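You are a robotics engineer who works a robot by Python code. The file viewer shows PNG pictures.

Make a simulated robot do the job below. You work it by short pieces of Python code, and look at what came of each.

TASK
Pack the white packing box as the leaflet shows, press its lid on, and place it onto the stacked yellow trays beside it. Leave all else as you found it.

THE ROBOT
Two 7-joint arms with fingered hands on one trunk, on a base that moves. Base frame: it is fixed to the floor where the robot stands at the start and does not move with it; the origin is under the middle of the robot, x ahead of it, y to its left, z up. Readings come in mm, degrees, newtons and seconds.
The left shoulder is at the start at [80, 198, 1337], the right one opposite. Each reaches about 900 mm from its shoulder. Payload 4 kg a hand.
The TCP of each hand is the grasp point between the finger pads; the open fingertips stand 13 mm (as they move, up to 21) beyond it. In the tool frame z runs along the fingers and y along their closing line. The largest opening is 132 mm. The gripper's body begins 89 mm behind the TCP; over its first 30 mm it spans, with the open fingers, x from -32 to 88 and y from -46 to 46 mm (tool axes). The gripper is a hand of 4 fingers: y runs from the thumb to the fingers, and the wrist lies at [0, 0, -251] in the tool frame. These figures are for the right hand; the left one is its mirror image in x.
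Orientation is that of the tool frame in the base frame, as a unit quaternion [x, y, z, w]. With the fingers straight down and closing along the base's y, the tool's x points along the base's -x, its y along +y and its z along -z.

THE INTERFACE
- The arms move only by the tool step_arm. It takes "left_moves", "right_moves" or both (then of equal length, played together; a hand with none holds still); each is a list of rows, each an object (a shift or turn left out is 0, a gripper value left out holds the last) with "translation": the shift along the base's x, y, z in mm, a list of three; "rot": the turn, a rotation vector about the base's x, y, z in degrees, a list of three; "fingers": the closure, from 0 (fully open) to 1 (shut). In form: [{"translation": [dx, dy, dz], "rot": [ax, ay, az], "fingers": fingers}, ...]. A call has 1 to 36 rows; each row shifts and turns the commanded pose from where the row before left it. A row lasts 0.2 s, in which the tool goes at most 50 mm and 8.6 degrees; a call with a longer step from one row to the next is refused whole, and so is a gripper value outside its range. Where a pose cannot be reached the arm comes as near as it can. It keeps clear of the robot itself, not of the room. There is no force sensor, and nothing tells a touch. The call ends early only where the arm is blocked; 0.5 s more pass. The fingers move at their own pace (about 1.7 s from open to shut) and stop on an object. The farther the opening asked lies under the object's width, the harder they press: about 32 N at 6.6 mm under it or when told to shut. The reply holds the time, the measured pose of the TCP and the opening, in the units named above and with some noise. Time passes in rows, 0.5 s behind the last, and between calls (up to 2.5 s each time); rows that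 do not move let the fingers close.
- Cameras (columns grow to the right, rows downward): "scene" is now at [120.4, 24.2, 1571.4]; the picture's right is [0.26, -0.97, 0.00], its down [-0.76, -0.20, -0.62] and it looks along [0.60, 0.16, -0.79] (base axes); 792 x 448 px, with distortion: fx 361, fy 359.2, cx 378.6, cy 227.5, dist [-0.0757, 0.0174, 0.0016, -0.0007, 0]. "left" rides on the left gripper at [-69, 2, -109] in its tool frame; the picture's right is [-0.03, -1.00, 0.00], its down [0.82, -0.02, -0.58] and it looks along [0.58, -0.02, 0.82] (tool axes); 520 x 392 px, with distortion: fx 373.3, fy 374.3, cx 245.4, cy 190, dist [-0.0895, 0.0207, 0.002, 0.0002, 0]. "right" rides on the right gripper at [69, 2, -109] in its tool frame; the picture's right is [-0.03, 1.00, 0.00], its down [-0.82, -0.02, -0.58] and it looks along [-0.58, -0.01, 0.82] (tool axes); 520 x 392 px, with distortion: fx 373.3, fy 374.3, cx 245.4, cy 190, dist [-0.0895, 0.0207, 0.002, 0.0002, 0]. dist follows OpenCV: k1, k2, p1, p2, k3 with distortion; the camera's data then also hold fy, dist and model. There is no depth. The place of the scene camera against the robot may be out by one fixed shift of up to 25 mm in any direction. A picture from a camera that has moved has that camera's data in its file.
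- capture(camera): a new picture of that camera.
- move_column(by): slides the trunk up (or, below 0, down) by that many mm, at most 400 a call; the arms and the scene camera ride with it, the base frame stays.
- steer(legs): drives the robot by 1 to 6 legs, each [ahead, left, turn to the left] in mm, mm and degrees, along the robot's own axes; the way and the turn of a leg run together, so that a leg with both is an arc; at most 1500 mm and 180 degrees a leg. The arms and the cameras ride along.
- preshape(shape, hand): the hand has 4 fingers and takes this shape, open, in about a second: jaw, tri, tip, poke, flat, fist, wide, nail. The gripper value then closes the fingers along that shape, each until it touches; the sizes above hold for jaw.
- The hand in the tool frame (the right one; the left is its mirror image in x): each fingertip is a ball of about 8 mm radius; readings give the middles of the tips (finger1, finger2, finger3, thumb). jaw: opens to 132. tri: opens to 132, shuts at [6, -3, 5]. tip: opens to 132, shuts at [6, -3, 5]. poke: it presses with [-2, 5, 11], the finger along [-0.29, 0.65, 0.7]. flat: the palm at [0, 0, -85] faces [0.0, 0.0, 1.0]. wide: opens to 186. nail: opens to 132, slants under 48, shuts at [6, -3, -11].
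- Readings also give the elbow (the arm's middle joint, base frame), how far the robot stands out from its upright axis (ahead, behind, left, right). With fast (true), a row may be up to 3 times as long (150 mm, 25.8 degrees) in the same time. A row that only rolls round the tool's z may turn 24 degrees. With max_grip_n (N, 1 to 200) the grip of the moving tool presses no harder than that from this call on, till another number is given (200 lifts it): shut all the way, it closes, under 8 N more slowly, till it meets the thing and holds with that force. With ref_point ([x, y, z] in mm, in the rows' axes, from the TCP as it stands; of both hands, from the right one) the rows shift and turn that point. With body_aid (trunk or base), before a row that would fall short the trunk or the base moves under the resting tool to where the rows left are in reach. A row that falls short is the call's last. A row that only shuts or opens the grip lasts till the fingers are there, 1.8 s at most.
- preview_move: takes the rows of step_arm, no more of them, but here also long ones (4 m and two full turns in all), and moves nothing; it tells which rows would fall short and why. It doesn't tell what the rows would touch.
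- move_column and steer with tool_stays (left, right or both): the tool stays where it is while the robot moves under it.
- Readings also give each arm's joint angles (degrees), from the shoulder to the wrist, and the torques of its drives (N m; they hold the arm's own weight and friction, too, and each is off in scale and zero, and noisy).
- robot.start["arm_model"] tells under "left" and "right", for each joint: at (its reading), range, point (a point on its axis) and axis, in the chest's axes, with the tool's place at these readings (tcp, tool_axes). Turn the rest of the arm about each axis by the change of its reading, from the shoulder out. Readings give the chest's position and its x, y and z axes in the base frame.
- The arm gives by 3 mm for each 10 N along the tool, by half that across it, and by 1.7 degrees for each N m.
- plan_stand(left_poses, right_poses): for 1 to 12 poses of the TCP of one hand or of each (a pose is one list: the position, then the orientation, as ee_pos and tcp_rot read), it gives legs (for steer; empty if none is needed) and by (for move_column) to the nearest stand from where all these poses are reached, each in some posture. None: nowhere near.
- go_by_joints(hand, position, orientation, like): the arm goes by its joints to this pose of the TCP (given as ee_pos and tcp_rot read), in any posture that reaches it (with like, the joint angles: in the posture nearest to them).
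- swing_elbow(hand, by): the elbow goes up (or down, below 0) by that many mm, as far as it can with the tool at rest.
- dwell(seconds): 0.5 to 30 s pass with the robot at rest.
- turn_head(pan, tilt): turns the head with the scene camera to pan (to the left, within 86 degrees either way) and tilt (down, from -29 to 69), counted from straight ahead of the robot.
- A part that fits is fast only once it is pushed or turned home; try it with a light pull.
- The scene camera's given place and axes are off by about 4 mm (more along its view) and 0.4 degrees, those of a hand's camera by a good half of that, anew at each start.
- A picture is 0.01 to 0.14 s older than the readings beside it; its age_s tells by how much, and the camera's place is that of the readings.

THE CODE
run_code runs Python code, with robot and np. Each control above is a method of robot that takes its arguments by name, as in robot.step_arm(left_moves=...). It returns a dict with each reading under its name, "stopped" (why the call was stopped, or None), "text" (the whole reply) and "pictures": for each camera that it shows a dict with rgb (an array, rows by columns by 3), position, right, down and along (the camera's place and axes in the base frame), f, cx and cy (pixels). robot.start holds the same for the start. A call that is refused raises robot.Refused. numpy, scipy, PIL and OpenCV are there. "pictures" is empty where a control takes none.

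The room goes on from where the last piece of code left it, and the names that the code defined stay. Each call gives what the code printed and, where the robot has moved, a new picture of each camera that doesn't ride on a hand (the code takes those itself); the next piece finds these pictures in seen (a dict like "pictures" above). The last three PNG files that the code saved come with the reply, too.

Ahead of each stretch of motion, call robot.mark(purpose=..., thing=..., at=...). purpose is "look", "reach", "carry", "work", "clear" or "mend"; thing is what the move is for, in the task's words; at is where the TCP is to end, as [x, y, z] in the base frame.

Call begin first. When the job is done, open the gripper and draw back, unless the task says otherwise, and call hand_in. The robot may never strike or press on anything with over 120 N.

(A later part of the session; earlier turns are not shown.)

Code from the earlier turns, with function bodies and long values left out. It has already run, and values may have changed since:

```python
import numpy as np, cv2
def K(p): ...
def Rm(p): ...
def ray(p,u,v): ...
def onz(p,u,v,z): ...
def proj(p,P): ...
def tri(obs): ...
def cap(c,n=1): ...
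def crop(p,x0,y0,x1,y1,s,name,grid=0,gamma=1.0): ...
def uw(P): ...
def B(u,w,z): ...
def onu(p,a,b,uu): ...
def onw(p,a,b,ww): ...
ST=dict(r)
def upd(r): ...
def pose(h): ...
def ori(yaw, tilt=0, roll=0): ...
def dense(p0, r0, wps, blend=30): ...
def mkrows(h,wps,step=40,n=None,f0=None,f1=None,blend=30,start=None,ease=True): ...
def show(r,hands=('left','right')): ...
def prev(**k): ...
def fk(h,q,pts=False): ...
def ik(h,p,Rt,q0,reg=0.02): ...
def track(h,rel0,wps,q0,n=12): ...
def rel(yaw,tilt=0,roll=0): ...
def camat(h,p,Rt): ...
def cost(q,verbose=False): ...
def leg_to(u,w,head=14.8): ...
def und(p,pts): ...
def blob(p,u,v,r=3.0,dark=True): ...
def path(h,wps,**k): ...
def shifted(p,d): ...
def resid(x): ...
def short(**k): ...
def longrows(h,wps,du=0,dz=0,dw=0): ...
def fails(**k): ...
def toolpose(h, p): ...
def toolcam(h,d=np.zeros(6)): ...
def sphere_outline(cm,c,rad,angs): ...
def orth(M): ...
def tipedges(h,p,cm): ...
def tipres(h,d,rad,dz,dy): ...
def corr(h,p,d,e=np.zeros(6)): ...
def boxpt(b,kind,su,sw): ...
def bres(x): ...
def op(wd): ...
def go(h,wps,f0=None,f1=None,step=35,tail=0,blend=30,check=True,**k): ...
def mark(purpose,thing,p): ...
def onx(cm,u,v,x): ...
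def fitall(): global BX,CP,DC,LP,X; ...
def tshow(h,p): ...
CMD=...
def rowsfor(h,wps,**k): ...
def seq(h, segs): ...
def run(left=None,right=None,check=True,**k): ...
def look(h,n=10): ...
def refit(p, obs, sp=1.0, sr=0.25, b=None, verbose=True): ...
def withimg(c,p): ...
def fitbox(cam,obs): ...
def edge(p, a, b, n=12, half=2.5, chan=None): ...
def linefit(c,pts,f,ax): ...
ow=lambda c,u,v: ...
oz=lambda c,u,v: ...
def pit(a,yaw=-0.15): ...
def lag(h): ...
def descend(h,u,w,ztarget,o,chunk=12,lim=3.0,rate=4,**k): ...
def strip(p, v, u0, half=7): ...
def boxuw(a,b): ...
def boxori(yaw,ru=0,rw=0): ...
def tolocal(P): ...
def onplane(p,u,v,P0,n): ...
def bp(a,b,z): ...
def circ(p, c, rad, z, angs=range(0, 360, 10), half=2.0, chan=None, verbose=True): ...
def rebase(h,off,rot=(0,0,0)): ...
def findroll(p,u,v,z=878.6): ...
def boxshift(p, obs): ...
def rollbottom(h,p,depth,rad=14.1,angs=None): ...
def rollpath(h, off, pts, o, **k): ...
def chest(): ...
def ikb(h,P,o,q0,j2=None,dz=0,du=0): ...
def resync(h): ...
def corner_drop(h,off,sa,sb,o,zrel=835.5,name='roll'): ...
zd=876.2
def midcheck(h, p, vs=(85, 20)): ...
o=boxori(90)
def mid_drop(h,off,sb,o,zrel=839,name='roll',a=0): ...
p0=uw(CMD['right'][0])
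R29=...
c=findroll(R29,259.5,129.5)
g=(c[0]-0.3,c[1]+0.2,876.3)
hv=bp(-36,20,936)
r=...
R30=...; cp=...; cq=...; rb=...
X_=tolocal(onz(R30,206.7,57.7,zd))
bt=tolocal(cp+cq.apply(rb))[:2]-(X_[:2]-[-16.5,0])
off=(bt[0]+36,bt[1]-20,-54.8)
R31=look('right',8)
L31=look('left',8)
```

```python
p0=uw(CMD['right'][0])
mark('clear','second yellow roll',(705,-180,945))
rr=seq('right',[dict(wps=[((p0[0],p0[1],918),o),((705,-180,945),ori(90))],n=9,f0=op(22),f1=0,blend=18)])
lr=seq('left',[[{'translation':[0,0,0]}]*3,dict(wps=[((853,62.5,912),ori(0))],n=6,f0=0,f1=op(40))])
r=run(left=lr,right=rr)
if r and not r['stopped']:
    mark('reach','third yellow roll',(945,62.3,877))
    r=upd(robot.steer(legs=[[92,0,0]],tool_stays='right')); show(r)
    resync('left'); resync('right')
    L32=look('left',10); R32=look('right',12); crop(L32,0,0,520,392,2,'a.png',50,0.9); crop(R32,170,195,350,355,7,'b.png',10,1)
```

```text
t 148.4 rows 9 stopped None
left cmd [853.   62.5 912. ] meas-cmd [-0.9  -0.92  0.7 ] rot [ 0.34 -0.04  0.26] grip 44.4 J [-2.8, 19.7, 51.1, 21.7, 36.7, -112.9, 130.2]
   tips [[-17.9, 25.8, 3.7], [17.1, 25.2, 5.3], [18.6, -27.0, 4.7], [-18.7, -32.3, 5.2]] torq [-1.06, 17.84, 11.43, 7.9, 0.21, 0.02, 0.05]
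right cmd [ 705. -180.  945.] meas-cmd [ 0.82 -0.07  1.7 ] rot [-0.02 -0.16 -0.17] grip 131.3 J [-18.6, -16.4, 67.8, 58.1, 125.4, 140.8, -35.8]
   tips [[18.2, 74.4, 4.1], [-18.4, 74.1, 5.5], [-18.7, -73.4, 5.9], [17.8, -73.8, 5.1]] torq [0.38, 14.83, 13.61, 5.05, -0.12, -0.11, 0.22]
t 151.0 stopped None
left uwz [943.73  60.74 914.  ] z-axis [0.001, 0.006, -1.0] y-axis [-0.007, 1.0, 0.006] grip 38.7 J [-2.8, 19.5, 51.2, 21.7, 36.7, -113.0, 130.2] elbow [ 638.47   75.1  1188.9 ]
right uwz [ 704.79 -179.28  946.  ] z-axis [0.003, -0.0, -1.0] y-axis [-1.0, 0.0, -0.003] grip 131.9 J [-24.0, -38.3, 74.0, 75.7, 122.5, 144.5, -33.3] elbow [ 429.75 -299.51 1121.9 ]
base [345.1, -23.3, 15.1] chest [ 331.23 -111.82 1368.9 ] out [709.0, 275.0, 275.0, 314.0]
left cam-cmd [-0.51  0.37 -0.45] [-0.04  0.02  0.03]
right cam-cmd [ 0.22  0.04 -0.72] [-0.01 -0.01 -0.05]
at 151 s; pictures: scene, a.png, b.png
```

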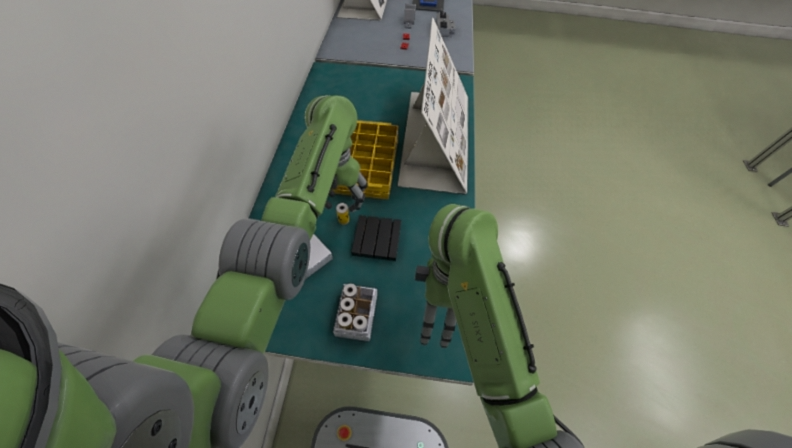

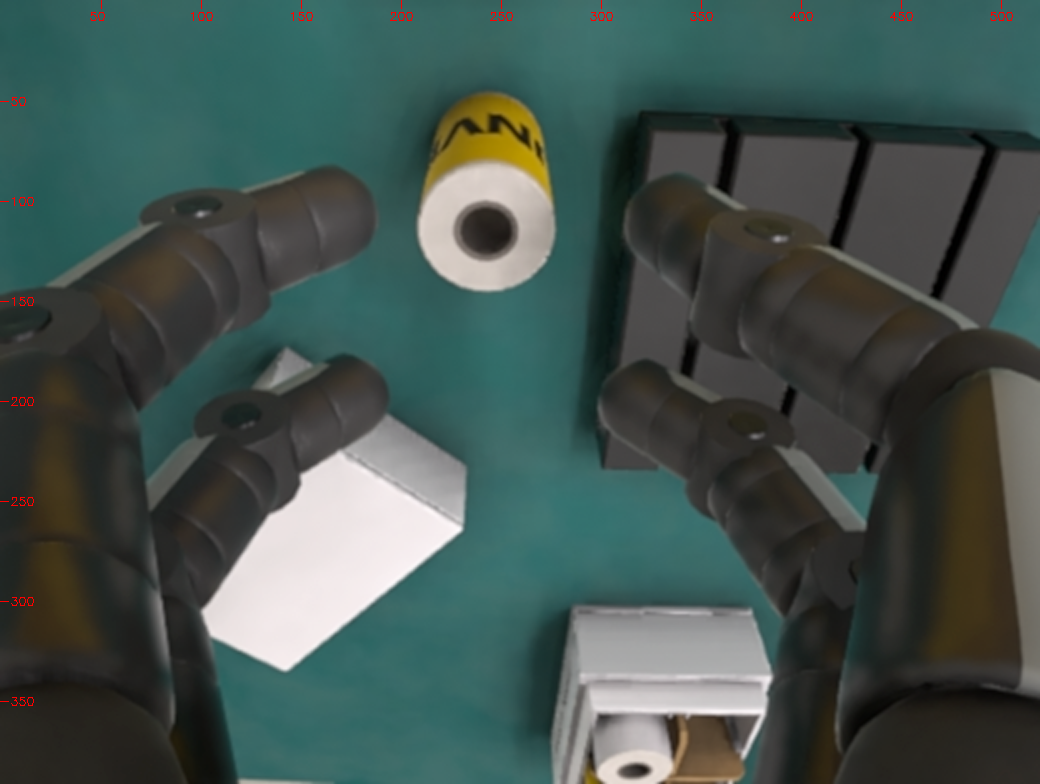

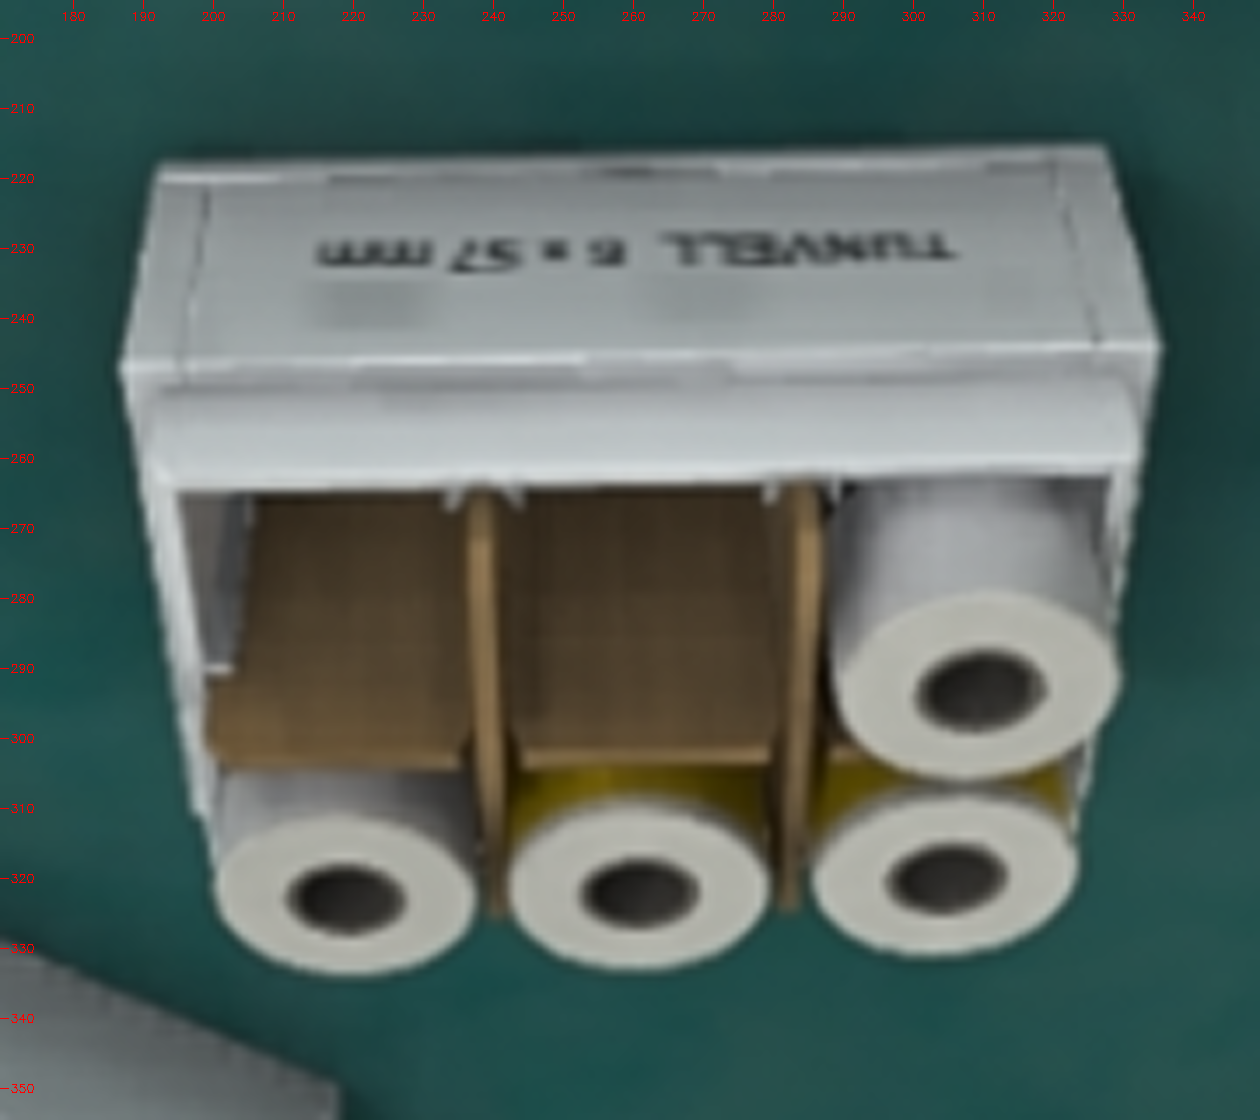

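```python
obs32=[('f',1,-1,192.1,217.6),('f',-1,-1,327.4,215.2),('s',1,-1,186.4,246.2),('s',-1,-1,335.8,243.4),('r',1,-1,194.8,264.8),('r',-1,-1,328.4,262.2)]
BX=fitbox(R32,obs32)
c=findroll(L32,242.5,115); print(c)
g=(c[0],c[1]+0.5,876.3); mark('reach','third yellow roll',g)
r=run(left=seq('left',[dict(wps=[((g[0],g[1],895),ori(0)),(g,ori(0))],step=10,f1=op(26),blend=4),[{'fingers':1.0}]]))
hv=bp(-1,-18,935)
mark('carry','third yellow roll',bp(0,-16.5,894))
r=run(left=seq('left',[dict(wps=[((g[0]-4,g[1]-2,935),ori(0)),((hv[0]+10,hv[1],950),boxori(0)),(hv,boxori(0))],step=32,blend=16)]))
if r and not r['stopped']:
    L33=look('left',12); R33=look('right',12); crop(L33,110,0,380,200,5,'a.png',10,1); crop(R33,200,240,330,340,9,'b.png',10,1)
    rb=rollbottom('left',L33,55.3); cp,cq=CMD['left']; print('bottom (cmd frame)',tolocal(cp+cq.apply(rb)))
```

```text
box [698.84 -16.77  -0.1 ] res [-0.3  0.1  0.4 -0.2  0.1 -0.3 -0.2 -0.2 -0.2  0.3  0.2  0.5]
circle [945.57  63.37   6.58] rms 0.09 n 36
circle [945.99  63.2   14.2 ] rms 0.16 n 36
[945.78  63.28]
t 153.8 rows 7 stopped None
left cmd [945.78  63.78 876.3 ] meas-cmd [ 1.29  0.21 -1.4 ] rot [-0.1   0.13  0.02] grip 1.8 J [-2.3, 22.6, 43.6, 21.2, 33.6, -105.8, 125.6]
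   tips [[-18.7, 6.8, 3.3], [18.2, 7.0, 3.9], [18.0, -6.4, 4.4], [-19.7, -6.2, 4.3]] torq [-0.98, 17.96, 12.32, 8.27, 0.16, -0.04, 0.02]
t 157.5 rows 13 stopped None
left cmd [697.81 -34.77 935.  ] meas-cmd [-1.14  2.13 -0.7 ] rot [-0.1   0.13  0.12] grip 0.5 J [-22.5, -53.2, 95.1, 59.1, 44.6, -126.0, 156.8]
   tips [[-18.7, 6.8, 3.3], [18.2, 7.0, 3.9], [17.6, -4.9, 4.3], [-19.7, -4.6, 3.9]] torq [-0.62, 5.34, 10.76, 7.98, 0.12, 0.02, 0.03]
left cam-cmd [-0.94  0.69 -1.38] [-0.16  0.09 -0.12]
right cam-cmd [ 0.27 -0.1   0.31] [ 0.02  0.13 -0.02]
bottom in tool [ 0.9  -1.58] res [-0.8 -0.2 -0.   0.   0.1  0.   0.  -0.1  0.   0.2  0.1 -0.  -0.  -0.2
 -0.2  0.  -0.   0.   0.2]
bottom (cmd frame) [ -1.9  -19.58 879.7 ]
at 158 s; pictures: scene, a.png, b.png
```

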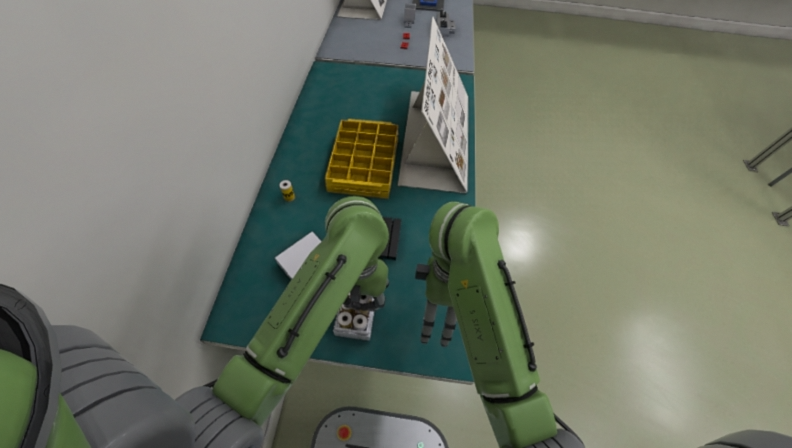

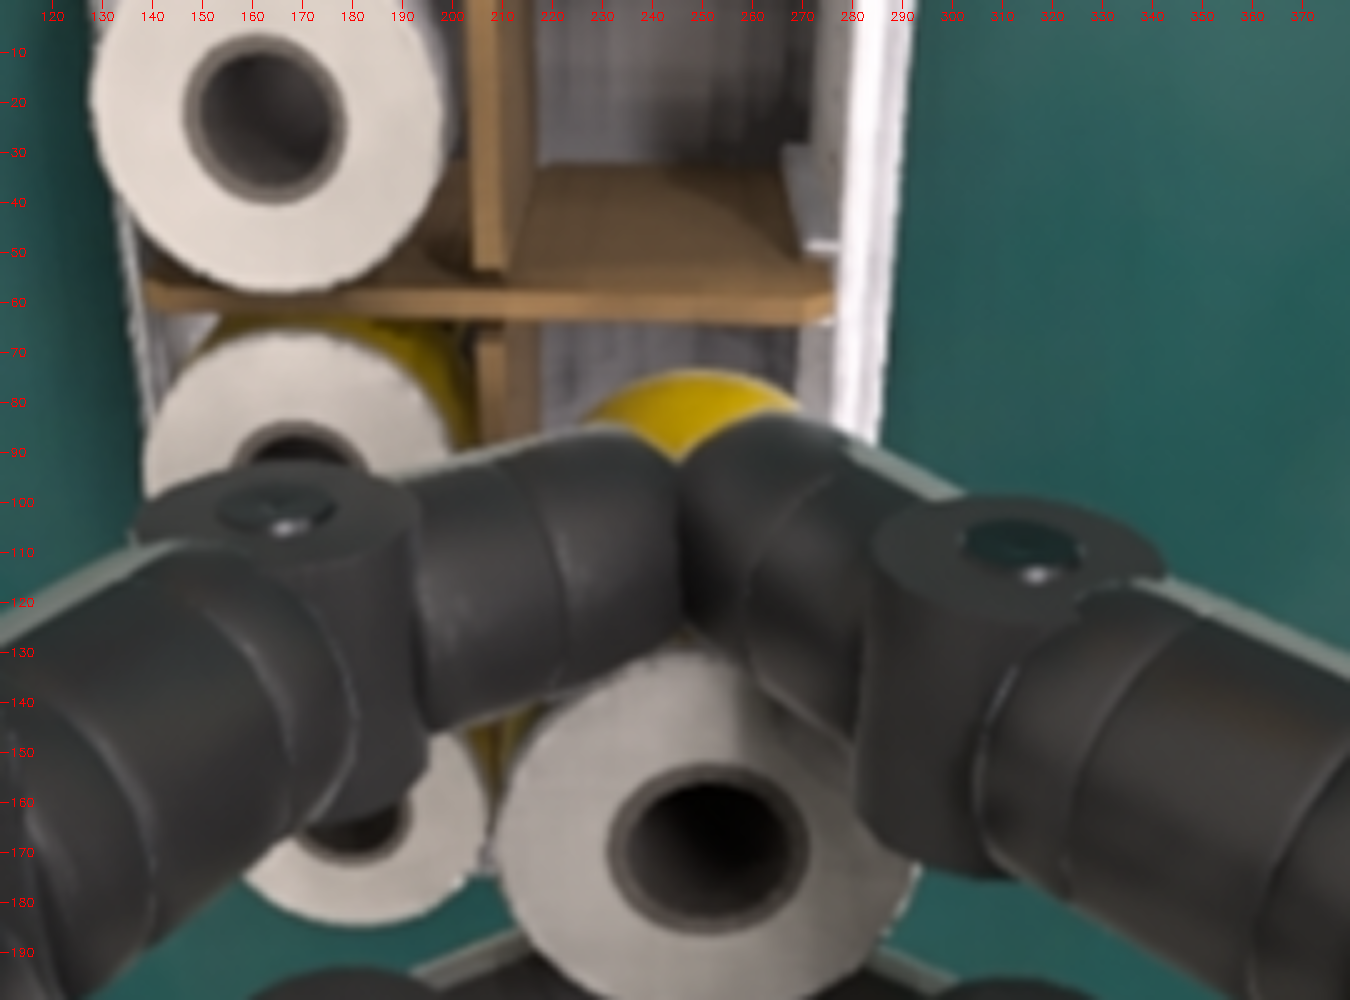

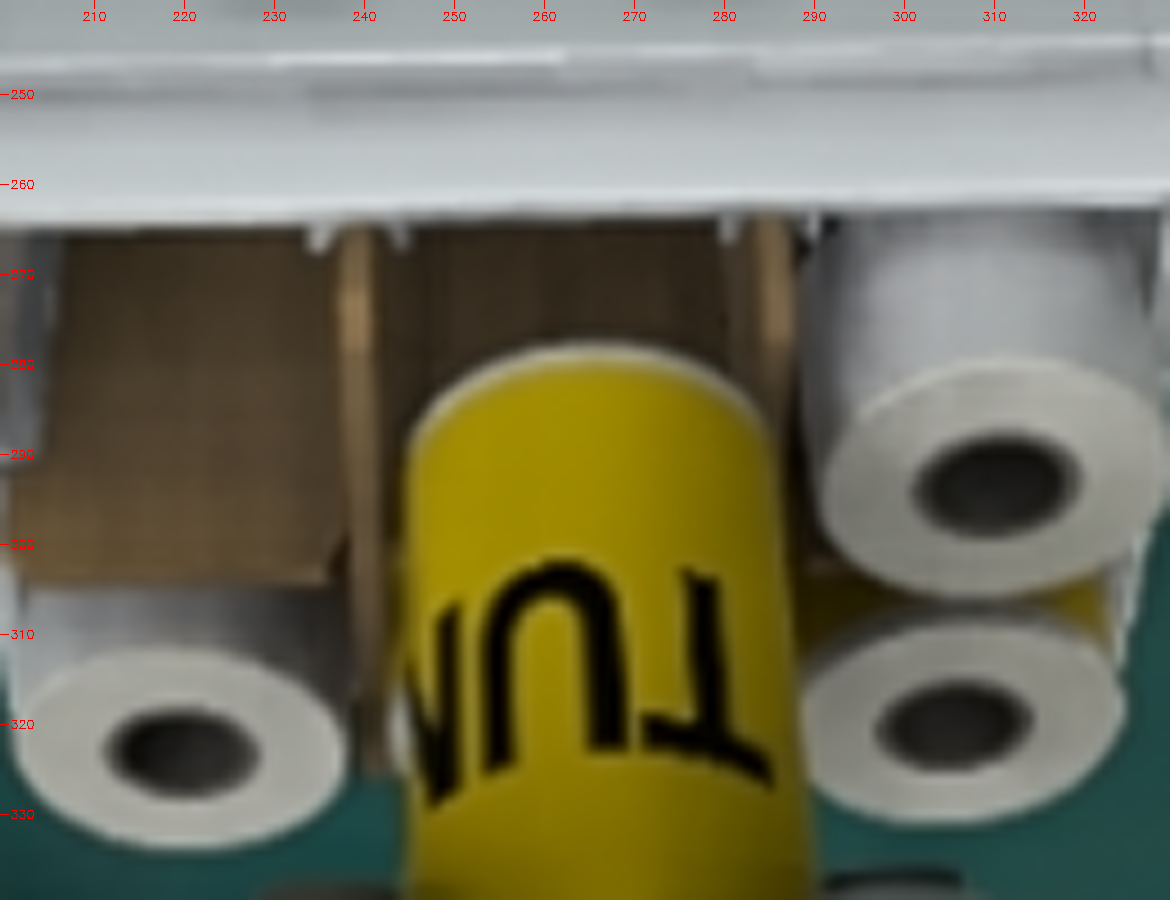

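```python
X_=tolocal(onz(L33,207,60.2,zd)); bt=tolocal(cp+cq.apply(rb))[:2]-(X_[:2]-[16.5,0]); print(X_,bt)
off=(-1.8+1,bt[1]+18,-55.5); o=boxori(0); print(off)
r=run(left=seq('left',[rollpath('left',off,[(0,-18,878)],o,n=2)]))
R34=look('right',12); L34=look('left',12); crop(R34,200,240,330,340,9,'b.png',10,1); crop(L34,180,20,310,120,7,'a.png',10,1)
```

```text
[ 16.73   0.22 876.2 ] [ -2.13 -19.8 ]
(-0.8, np.float64(-1.7964272685718186), -55.5)
t 158.2 rows 2 stopped None
left cmd [699.61 -32.98 933.5 ] meas-cmd [ 0.74  1.74 -1.  ] rot [-0.21  0.14  0.12] grip 0.5 J [-22.0, -51.6, 93.3, 60.3, 45.6, -127.6, 157.3]
   tips [[-18.7, 6.8, 3.3], [18.2, 7.0, 3.9], [17.6, -4.9, 4.3], [-19.7, -4.6, 3.9]] torq [-0.88, 6.06, 10.64, 8.01, 0.09, 0.03, 0.02]
right cam-cmd [ 0.07 -0.2   0.19] [ 0.    0.17 -0.02]
left cam-cmd [-0.31  0.71 -0.89] [-0.13  0.09 -0.13]
at 158 s; pictures: scene, b.png, a.png
```

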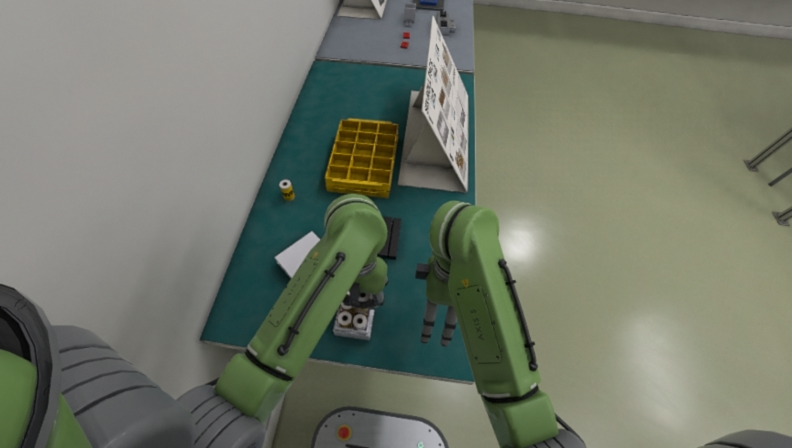

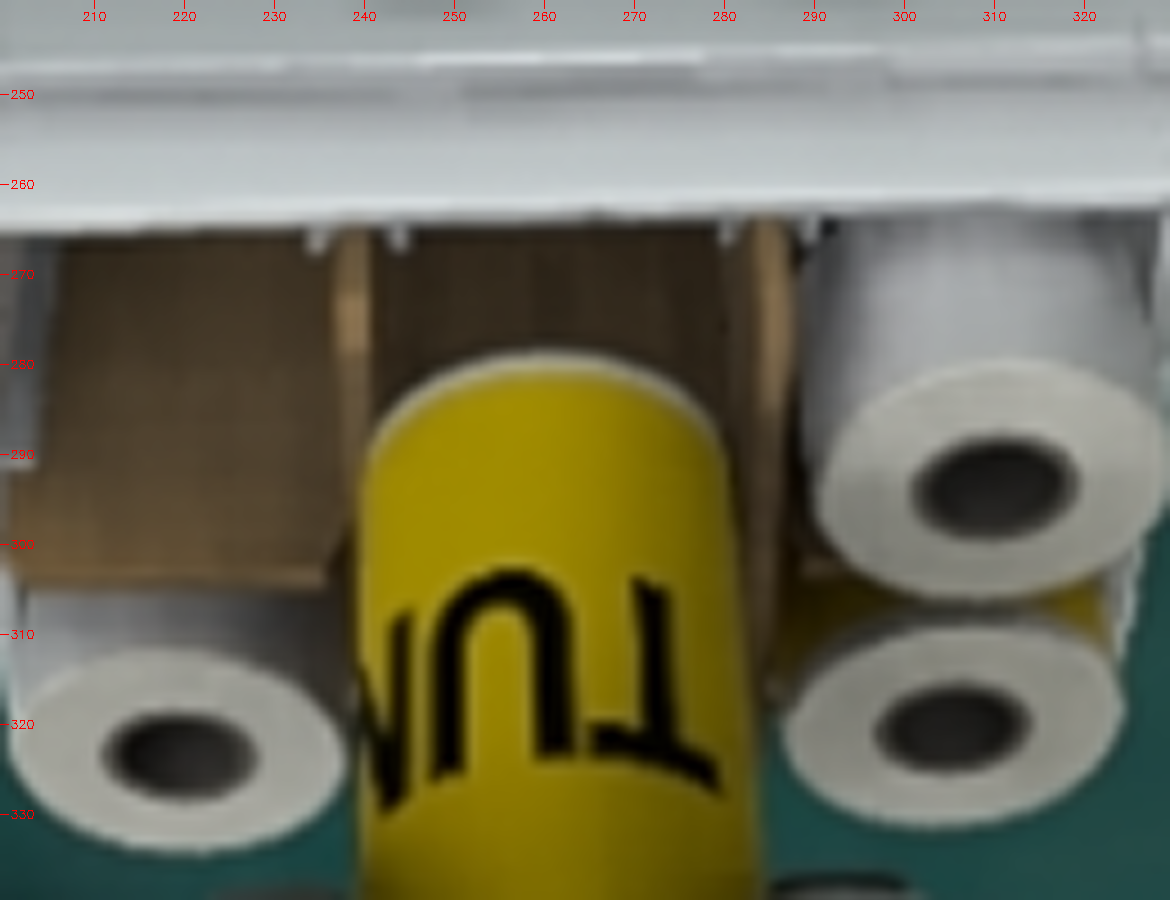

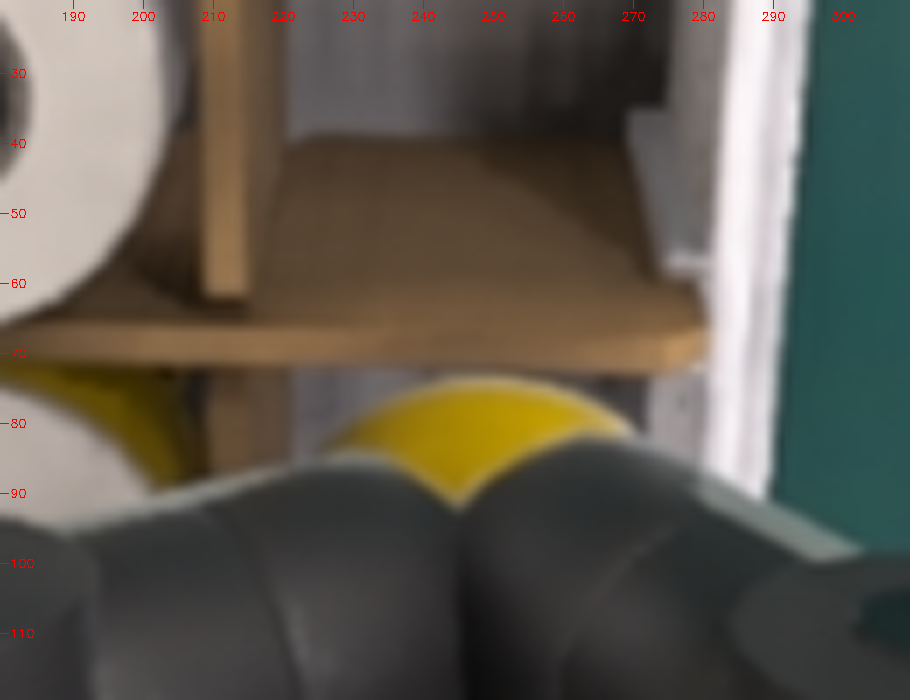

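```python
off=(off[0]+1.3,off[1],off[2])
r=run(left=seq('left',[rollpath('left',off,[(0,-18,877.6)],o,n=1)]))
R34=look('right',12); crop(R34,220,260,305,320,12,'b.png',10,1)
```

```text
t 158.7 rows 1 stopped None
left cmd [698.31 -32.98 933.1 ] meas-cmd [-0.2   0.68 -0.8 ] rot [-0.21  0.14  0.12] grip 0.5 J [-22.2, -51.5, 92.2, 61.9, 46.3, -128.6, 158.1]
   tips [[-18.7, 6.8, 3.3], [18.2, 7.0, 3.9], [17.6, -4.9, 4.3], [-19.7, -4.6, 3.9]] torq [-1.28, 5.79, 10.82, 8.04, 0.11, 0.0, 0.05]
right cam-cmd [0.45 0.01 0.63] [0.04 0.09 0.  ]
at 159 s; pictures: scene, b.png
```

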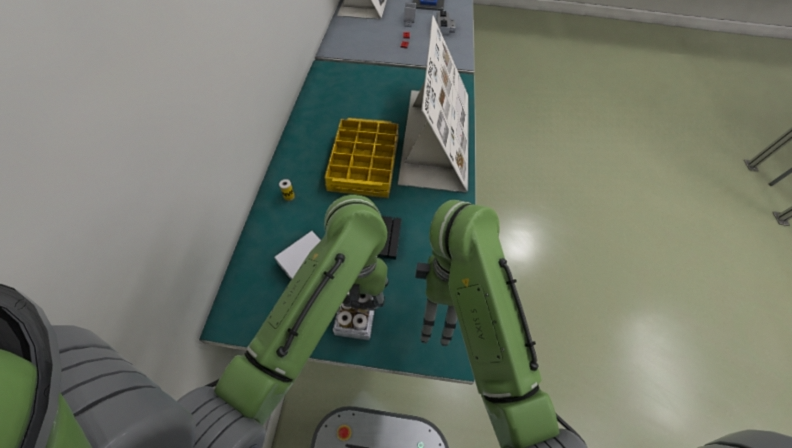

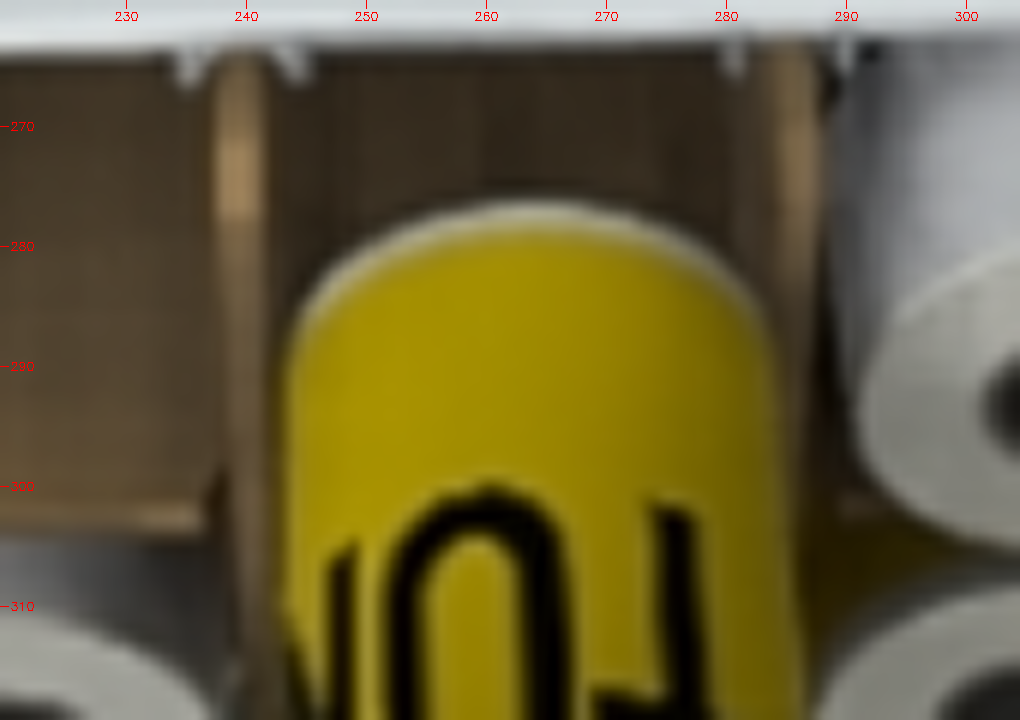

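```python
off=(off[0]-0.45,off[1],off[2])
r=run(left=seq('left',[rollpath('left',off,[(0,-18,877.3)],o,n=1),rollpath('left',off,[(0,-18,870.5)],o,n=2,ease=False)]))
R34=look('right',12); crop(R34,220,260,305,320,12,'b.png',10,1)
```

```text
t 159.7 rows 3 stopped None
left cmd [698.76 -32.98 926.  ] meas-cmd [-0.08  1.66 -0.4 ] rot [-0.1   0.13  0.12] grip 0.5 J [-22.1, -50.7, 91.0, 61.5, 45.5, -127.4, 157.3]
   tips [[-18.7, 6.8, 3.3], [18.2, 7.0, 3.9], [17.6, -4.9, 4.3], [-19.7, -4.6, 3.9]] torq [-0.93, 5.96, 10.72, 7.71, 0.1, -0.07, 0.01]
right cam-cmd [ 0.27 -0.1   0.31] [ 0.02  0.12 -0.01]
at 160 s; pictures: scene, b.png
```

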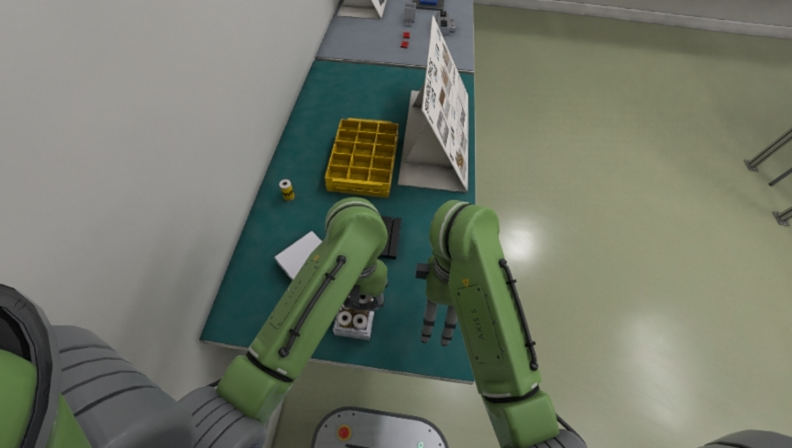

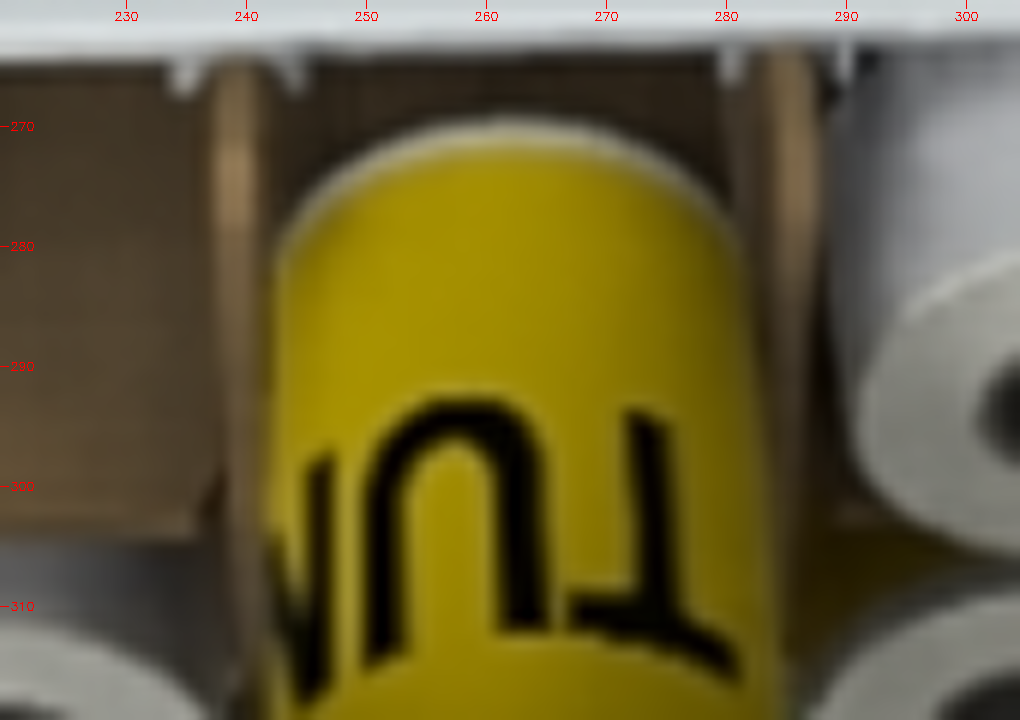

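```python
r=run(left=seq('left',[rollpath('left',off,[(0,-15.0,870)],o,n=1),rollpath('left',off,[(0,-14.8,860)],o,n=3,ease=False)]))
if lag('left')<3:
    r=run(left=seq('left',[rollpath('left',off,[(0,-15.5,839.5)],o,n=4)]))
    if lag('left')<3:
        mark('clear','third yellow roll',uw(CMD['left'][0])+[0,0,25])
        run(left=[{'fingers':op(8)},{'fingers':op(14)},{'fingers':op(22)}])
R35=look('right',12); crop(R35,170,195,350,355,5,'b.png',10,1)
p0=uw(CMD['left'][0])
for t in (0,4):
    print(t,fails(left_moves=longrows('left',[((p0[0],p0[1],918),ori(0)),((993,220,905),ori(0,t)),((993,222,876),ori(0,t))])))
```

```text
t 160.8 rows 4 stopped None
left cmd [698.77 -29.78 915.5 ] meas-cmd [-0.63  1.09 -1.1 ] rot [-0.2   0.26  0.12] grip 0.5 J [-21.5, -50.2, 89.2, 61.6, 44.4, -125.5, 155.5]
   tips [[-18.7, 6.8, 3.3], [18.2, 7.0, 3.9], [17.6, -4.9, 4.3], [-19.7, -4.6, 3.9]] torq [-1.18, 6.01, 10.43, 7.77, -0.04, -0.06, -0.06]
t 161.8 rows 4 stopped None
left cmd [698.77 -30.48 895.  ] meas-cmd [ 0.26  1.66 -0.1 ] rot [-0.08  0.24  0.12] grip 0.4 J [-21.5, -48.5, 85.8, 60.9, 42.1, -121.7, 153.2]
   tips [[-18.7, 6.8, 3.3], [18.2, 7.0, 3.9], [17.6, -4.9, 4.3], [-19.7, -4.6, 3.9]] torq [-1.35, 6.31, 10.66, 8.87, -0.02, 0.06, 0.0]
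t 163.4 rows 3 stopped None
left cmd [698.77 -30.48 895.  ] meas-cmd [0.31 1.85 0.  ] rot [-0.1   0.13  0.12] grip 20.1 J [-21.5, -48.6, 85.8, 61.0, 42.0, -121.7, 153.2]
   tips [[-18.1, 18.7, 5.9], [17.7, 18.5, 5.4], [18.6, -19.4, 5.8], [-19.2, -18.5, 6.2]] torq [-0.88, 5.56, 10.22, 8.17, 0.07, -0.05, -0.01]
right cam-cmd [ 0.18 -0.07  0.31] [ 0.02  0.12 -0.01]
0 ok
4 ok
at 163 s; pictures: scene, b.png
```

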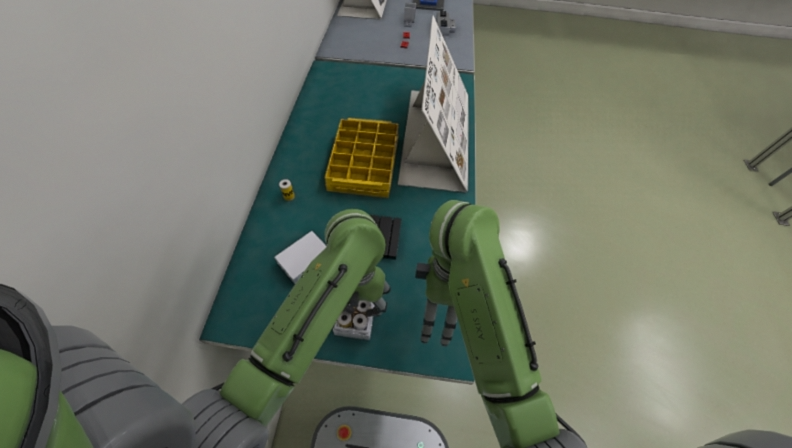

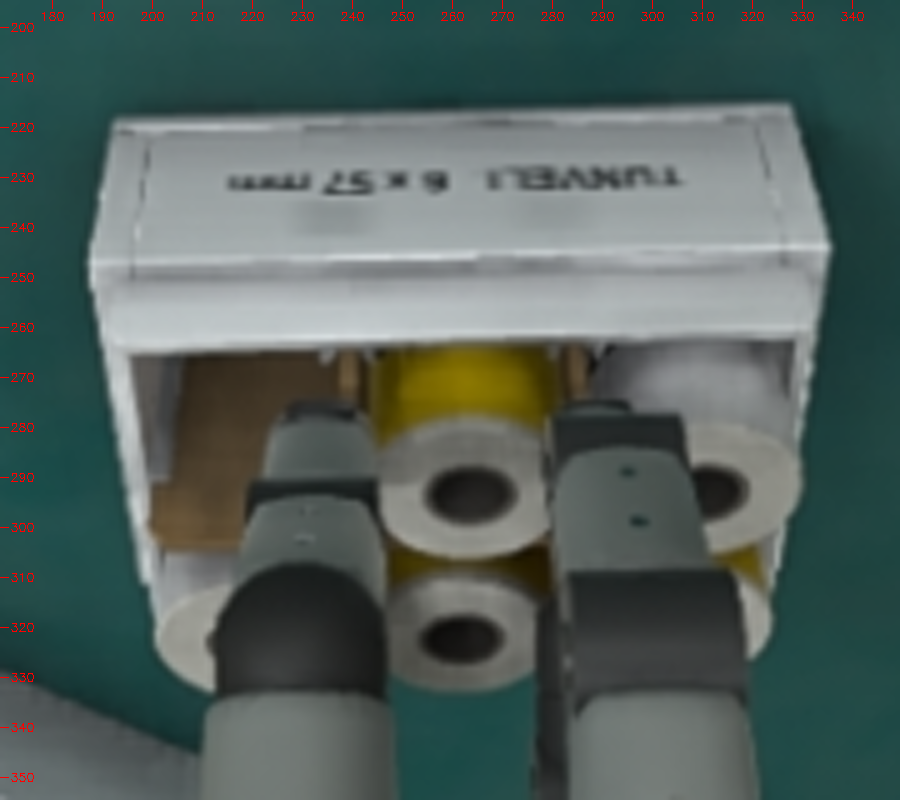

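```python
rebase('left',(0,1.2,-0.5),(-0.13,0.15,0.05)); p0=uw(CMD['left'][0])
mark('reach','last yellow roll',(993,222,877))
r=run(left=seq('left',[dict(wps=[((p0[0]+3,p0[1],918),ori(0)),((965,205,920),ori(0)),((993,222,904),ori(0))],step=38,f0=op(22),f1=op(40),blend=20)]))
if r and not r['stopped']:
    L36=look('left',10); crop(L36,0,0,520,392,2,'a.png',50,0.9); print(ST['chest position'])
```

```text
t 167.4 rows 13 stopped None
left cmd [993. 222. 904.] meas-cmd [-0.87 -0.38 -1.2 ] rot [ 0.33 -0.16 -0.21] grip 38.6 J [13.0, 49.6, 19.2, 14.0, 30.2, -99.2, 107.2]
   tips [[-18.0, 27.8, 5.2], [18.2, 28.2, 5.7], [18.2, -28.2, 6.1], [-18.5, -27.8, 5.8]] torq [-1.03, 21.64, 11.68, 7.49, 0.16, 0.11, -0.01]
left cam-cmd [-0.99  0.17 -0.73] [ 0.17 -0.1  -0.24]
[349.2, -21.9, 1367.3]
at 167 s; pictures: scene, a.png
```

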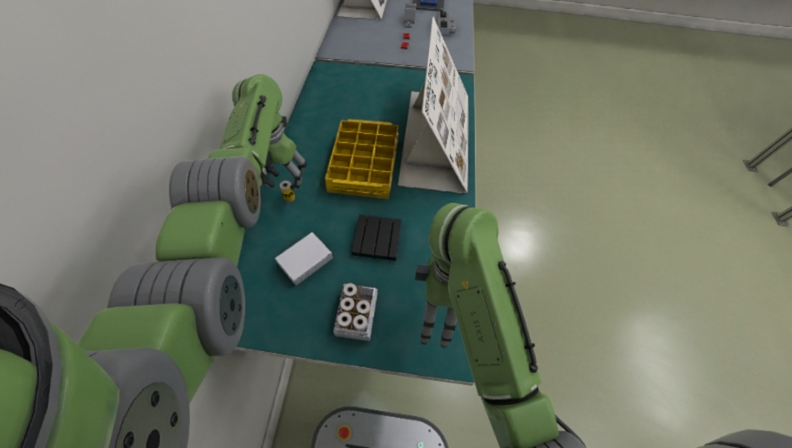

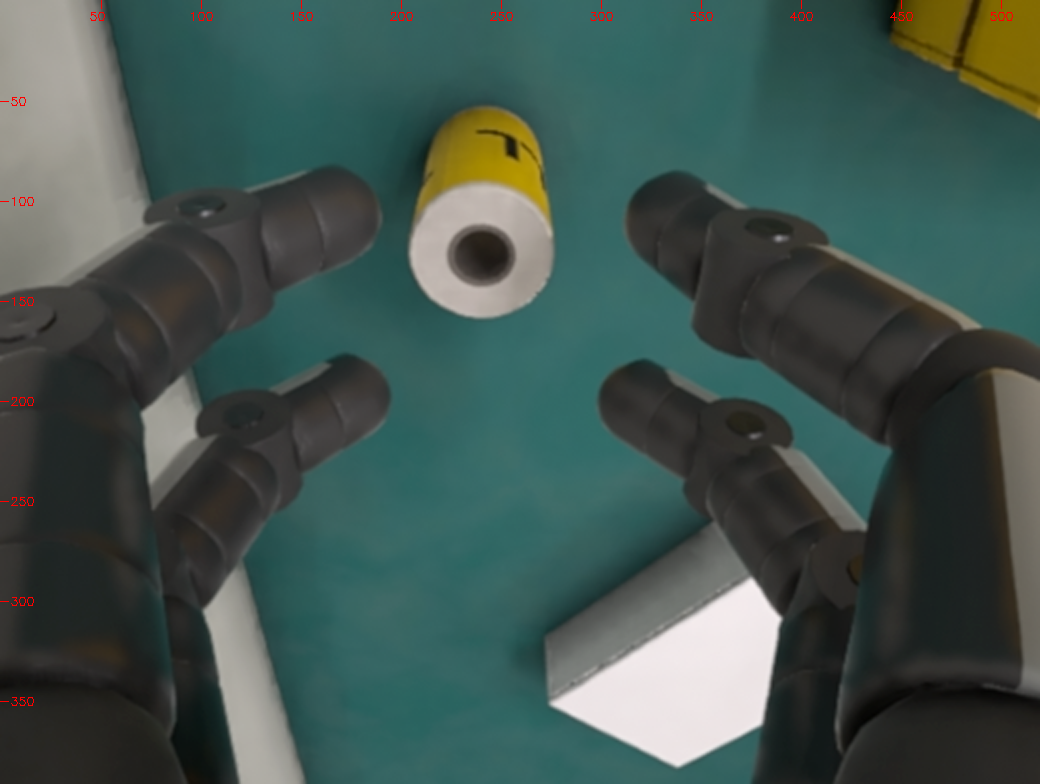

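```python
c=findroll(L36,240.5,127.5); print(c)
g=(c[0],c[1]+0.5,877.0); mark('reach','last yellow roll',g)
r=run(left=seq('left',[dict(wps=[((g[0],g[1],895),ori(0)),(g,ori(0))],step=10,f1=op(26),blend=4)]))
if r and not r['stopped']:
    L37=look('left',6); c2=findroll(L37,*proj(L37,B(c[0],c[1],878.6))[0]); print(c2-c)
    if np.abs(c2-c).max()<2.2:
        r=run(left=[{'fingers':1.0}])
        hv=bp(36,-18,935.5)
        mark('carry','last yellow roll',bp(33,-16.5,894))
        r=run(left=seq('left',[dict(wps=[((g[0]-4,g[1]-3,925),ori(0)),((hv[0]+22,hv[1]+6,950),boxori(0)),(hv,boxori(0))],step=34,blend=16)]))
        if r and not r['stopped']:
            L38=look('left',12); R38=look('right',12); crop(L38,110,0,380,200,5,'a.png',10,1); crop(R38,170,240,300,340,9,'b.png',10,1)
            rb=rollbottom('left',L38,55.3); cp,cq=CMD['left']; print('bottom (cmd frame)',tolocal(cp+cq.apply(rb)))
```

```text
circle [994.39 224.93   6.63] rms 0.06 n 36
circle [994.95 224.74  14.27] rms 0.19 n 36
[994.67 224.84]
t 169.1 rows 5 stopped None
left cmd [994.67 225.34 877.  ] meas-cmd [-0.83  0.8  -0.4 ] rot [ 0.21 -0.14 -0.21] grip 25.2 J [13.3, 58.6, 4.0, 14.2, 26.9, -91.3, 103.6]
   tips [[-17.9, 20.2, 5.9], [18.6, 21.0, 4.8], [18.1, -20.9, 4.9], [-18.4, -21.2, 5.6]] torq [-0.83, 21.73, 11.72, 7.62, 0.18, -0.09, 0.03]
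left cam-cmd [-1.32 -0.07 -0.14] [ 0.18 -0.2  -0.13]
circle [994.58 224.88   6.66] rms 0.06 n 36
circle [995.14 224.76  14.24] rms 0.32 n 36
[ 0.19 -0.02]
t 170.4 rows 1 stopped None
left cmd [994.67 225.34 877.  ] meas-cmd [-0.93  0.82 -0.4 ] rot [ 0.23 -0.03 -0.21] grip 0.8 J [13.3, 58.6, 4.1, 14.2, 26.9, -91.4, 103.6]
   tips [[-17.7, 7.6, 4.0], [18.3, 6.1, 3.7], [18.5, -6.2, 4.5], [-19.2, -5.1, 4.4]] torq [-1.0, 22.08, 11.66, 8.11, 0.11, -0.01, 0.04]
t 174.4 rows 15 stopped None
left cmd [734.81 -34.84 935.5 ] meas-cmd [-0.84  1.23 -1.1 ] rot [ 0.34 -0.04 -0.11] grip 0.7 J [-20.5, -38.6, 84.2, 58.7, 47.5, -131.3, 158.1]
   tips [[-17.7, 7.6, 4.0], [17.8, 4.6, 2.9], [18.5, -6.2, 4.5], [-20.8, -4.2, 4.0]] torq [-0.86, 8.22, 10.99, 8.06, 0.19, -0.01, 0.02]
left cam-cmd [-1.4  -0.34  0.31] [ 0.25 -0.07 -0.06]
right cam-cmd [ 0.18 -0.07  0.31] [ 0.02  0.12 -0.01]
bottom in tool [-2.09  1.75] res [ 0.1 -0.3 -0.6 -0.9 -1.2 -1.4 -0.3  0.1  0.1  0.   0.   0.   0.   0.
 -0.4 -1.  -0.7 -1.3 -1.1]
bottom (cmd frame) [ 38.09 -16.25 880.2 ]
at 174 s; pictures: scene, a.png, b.png
```

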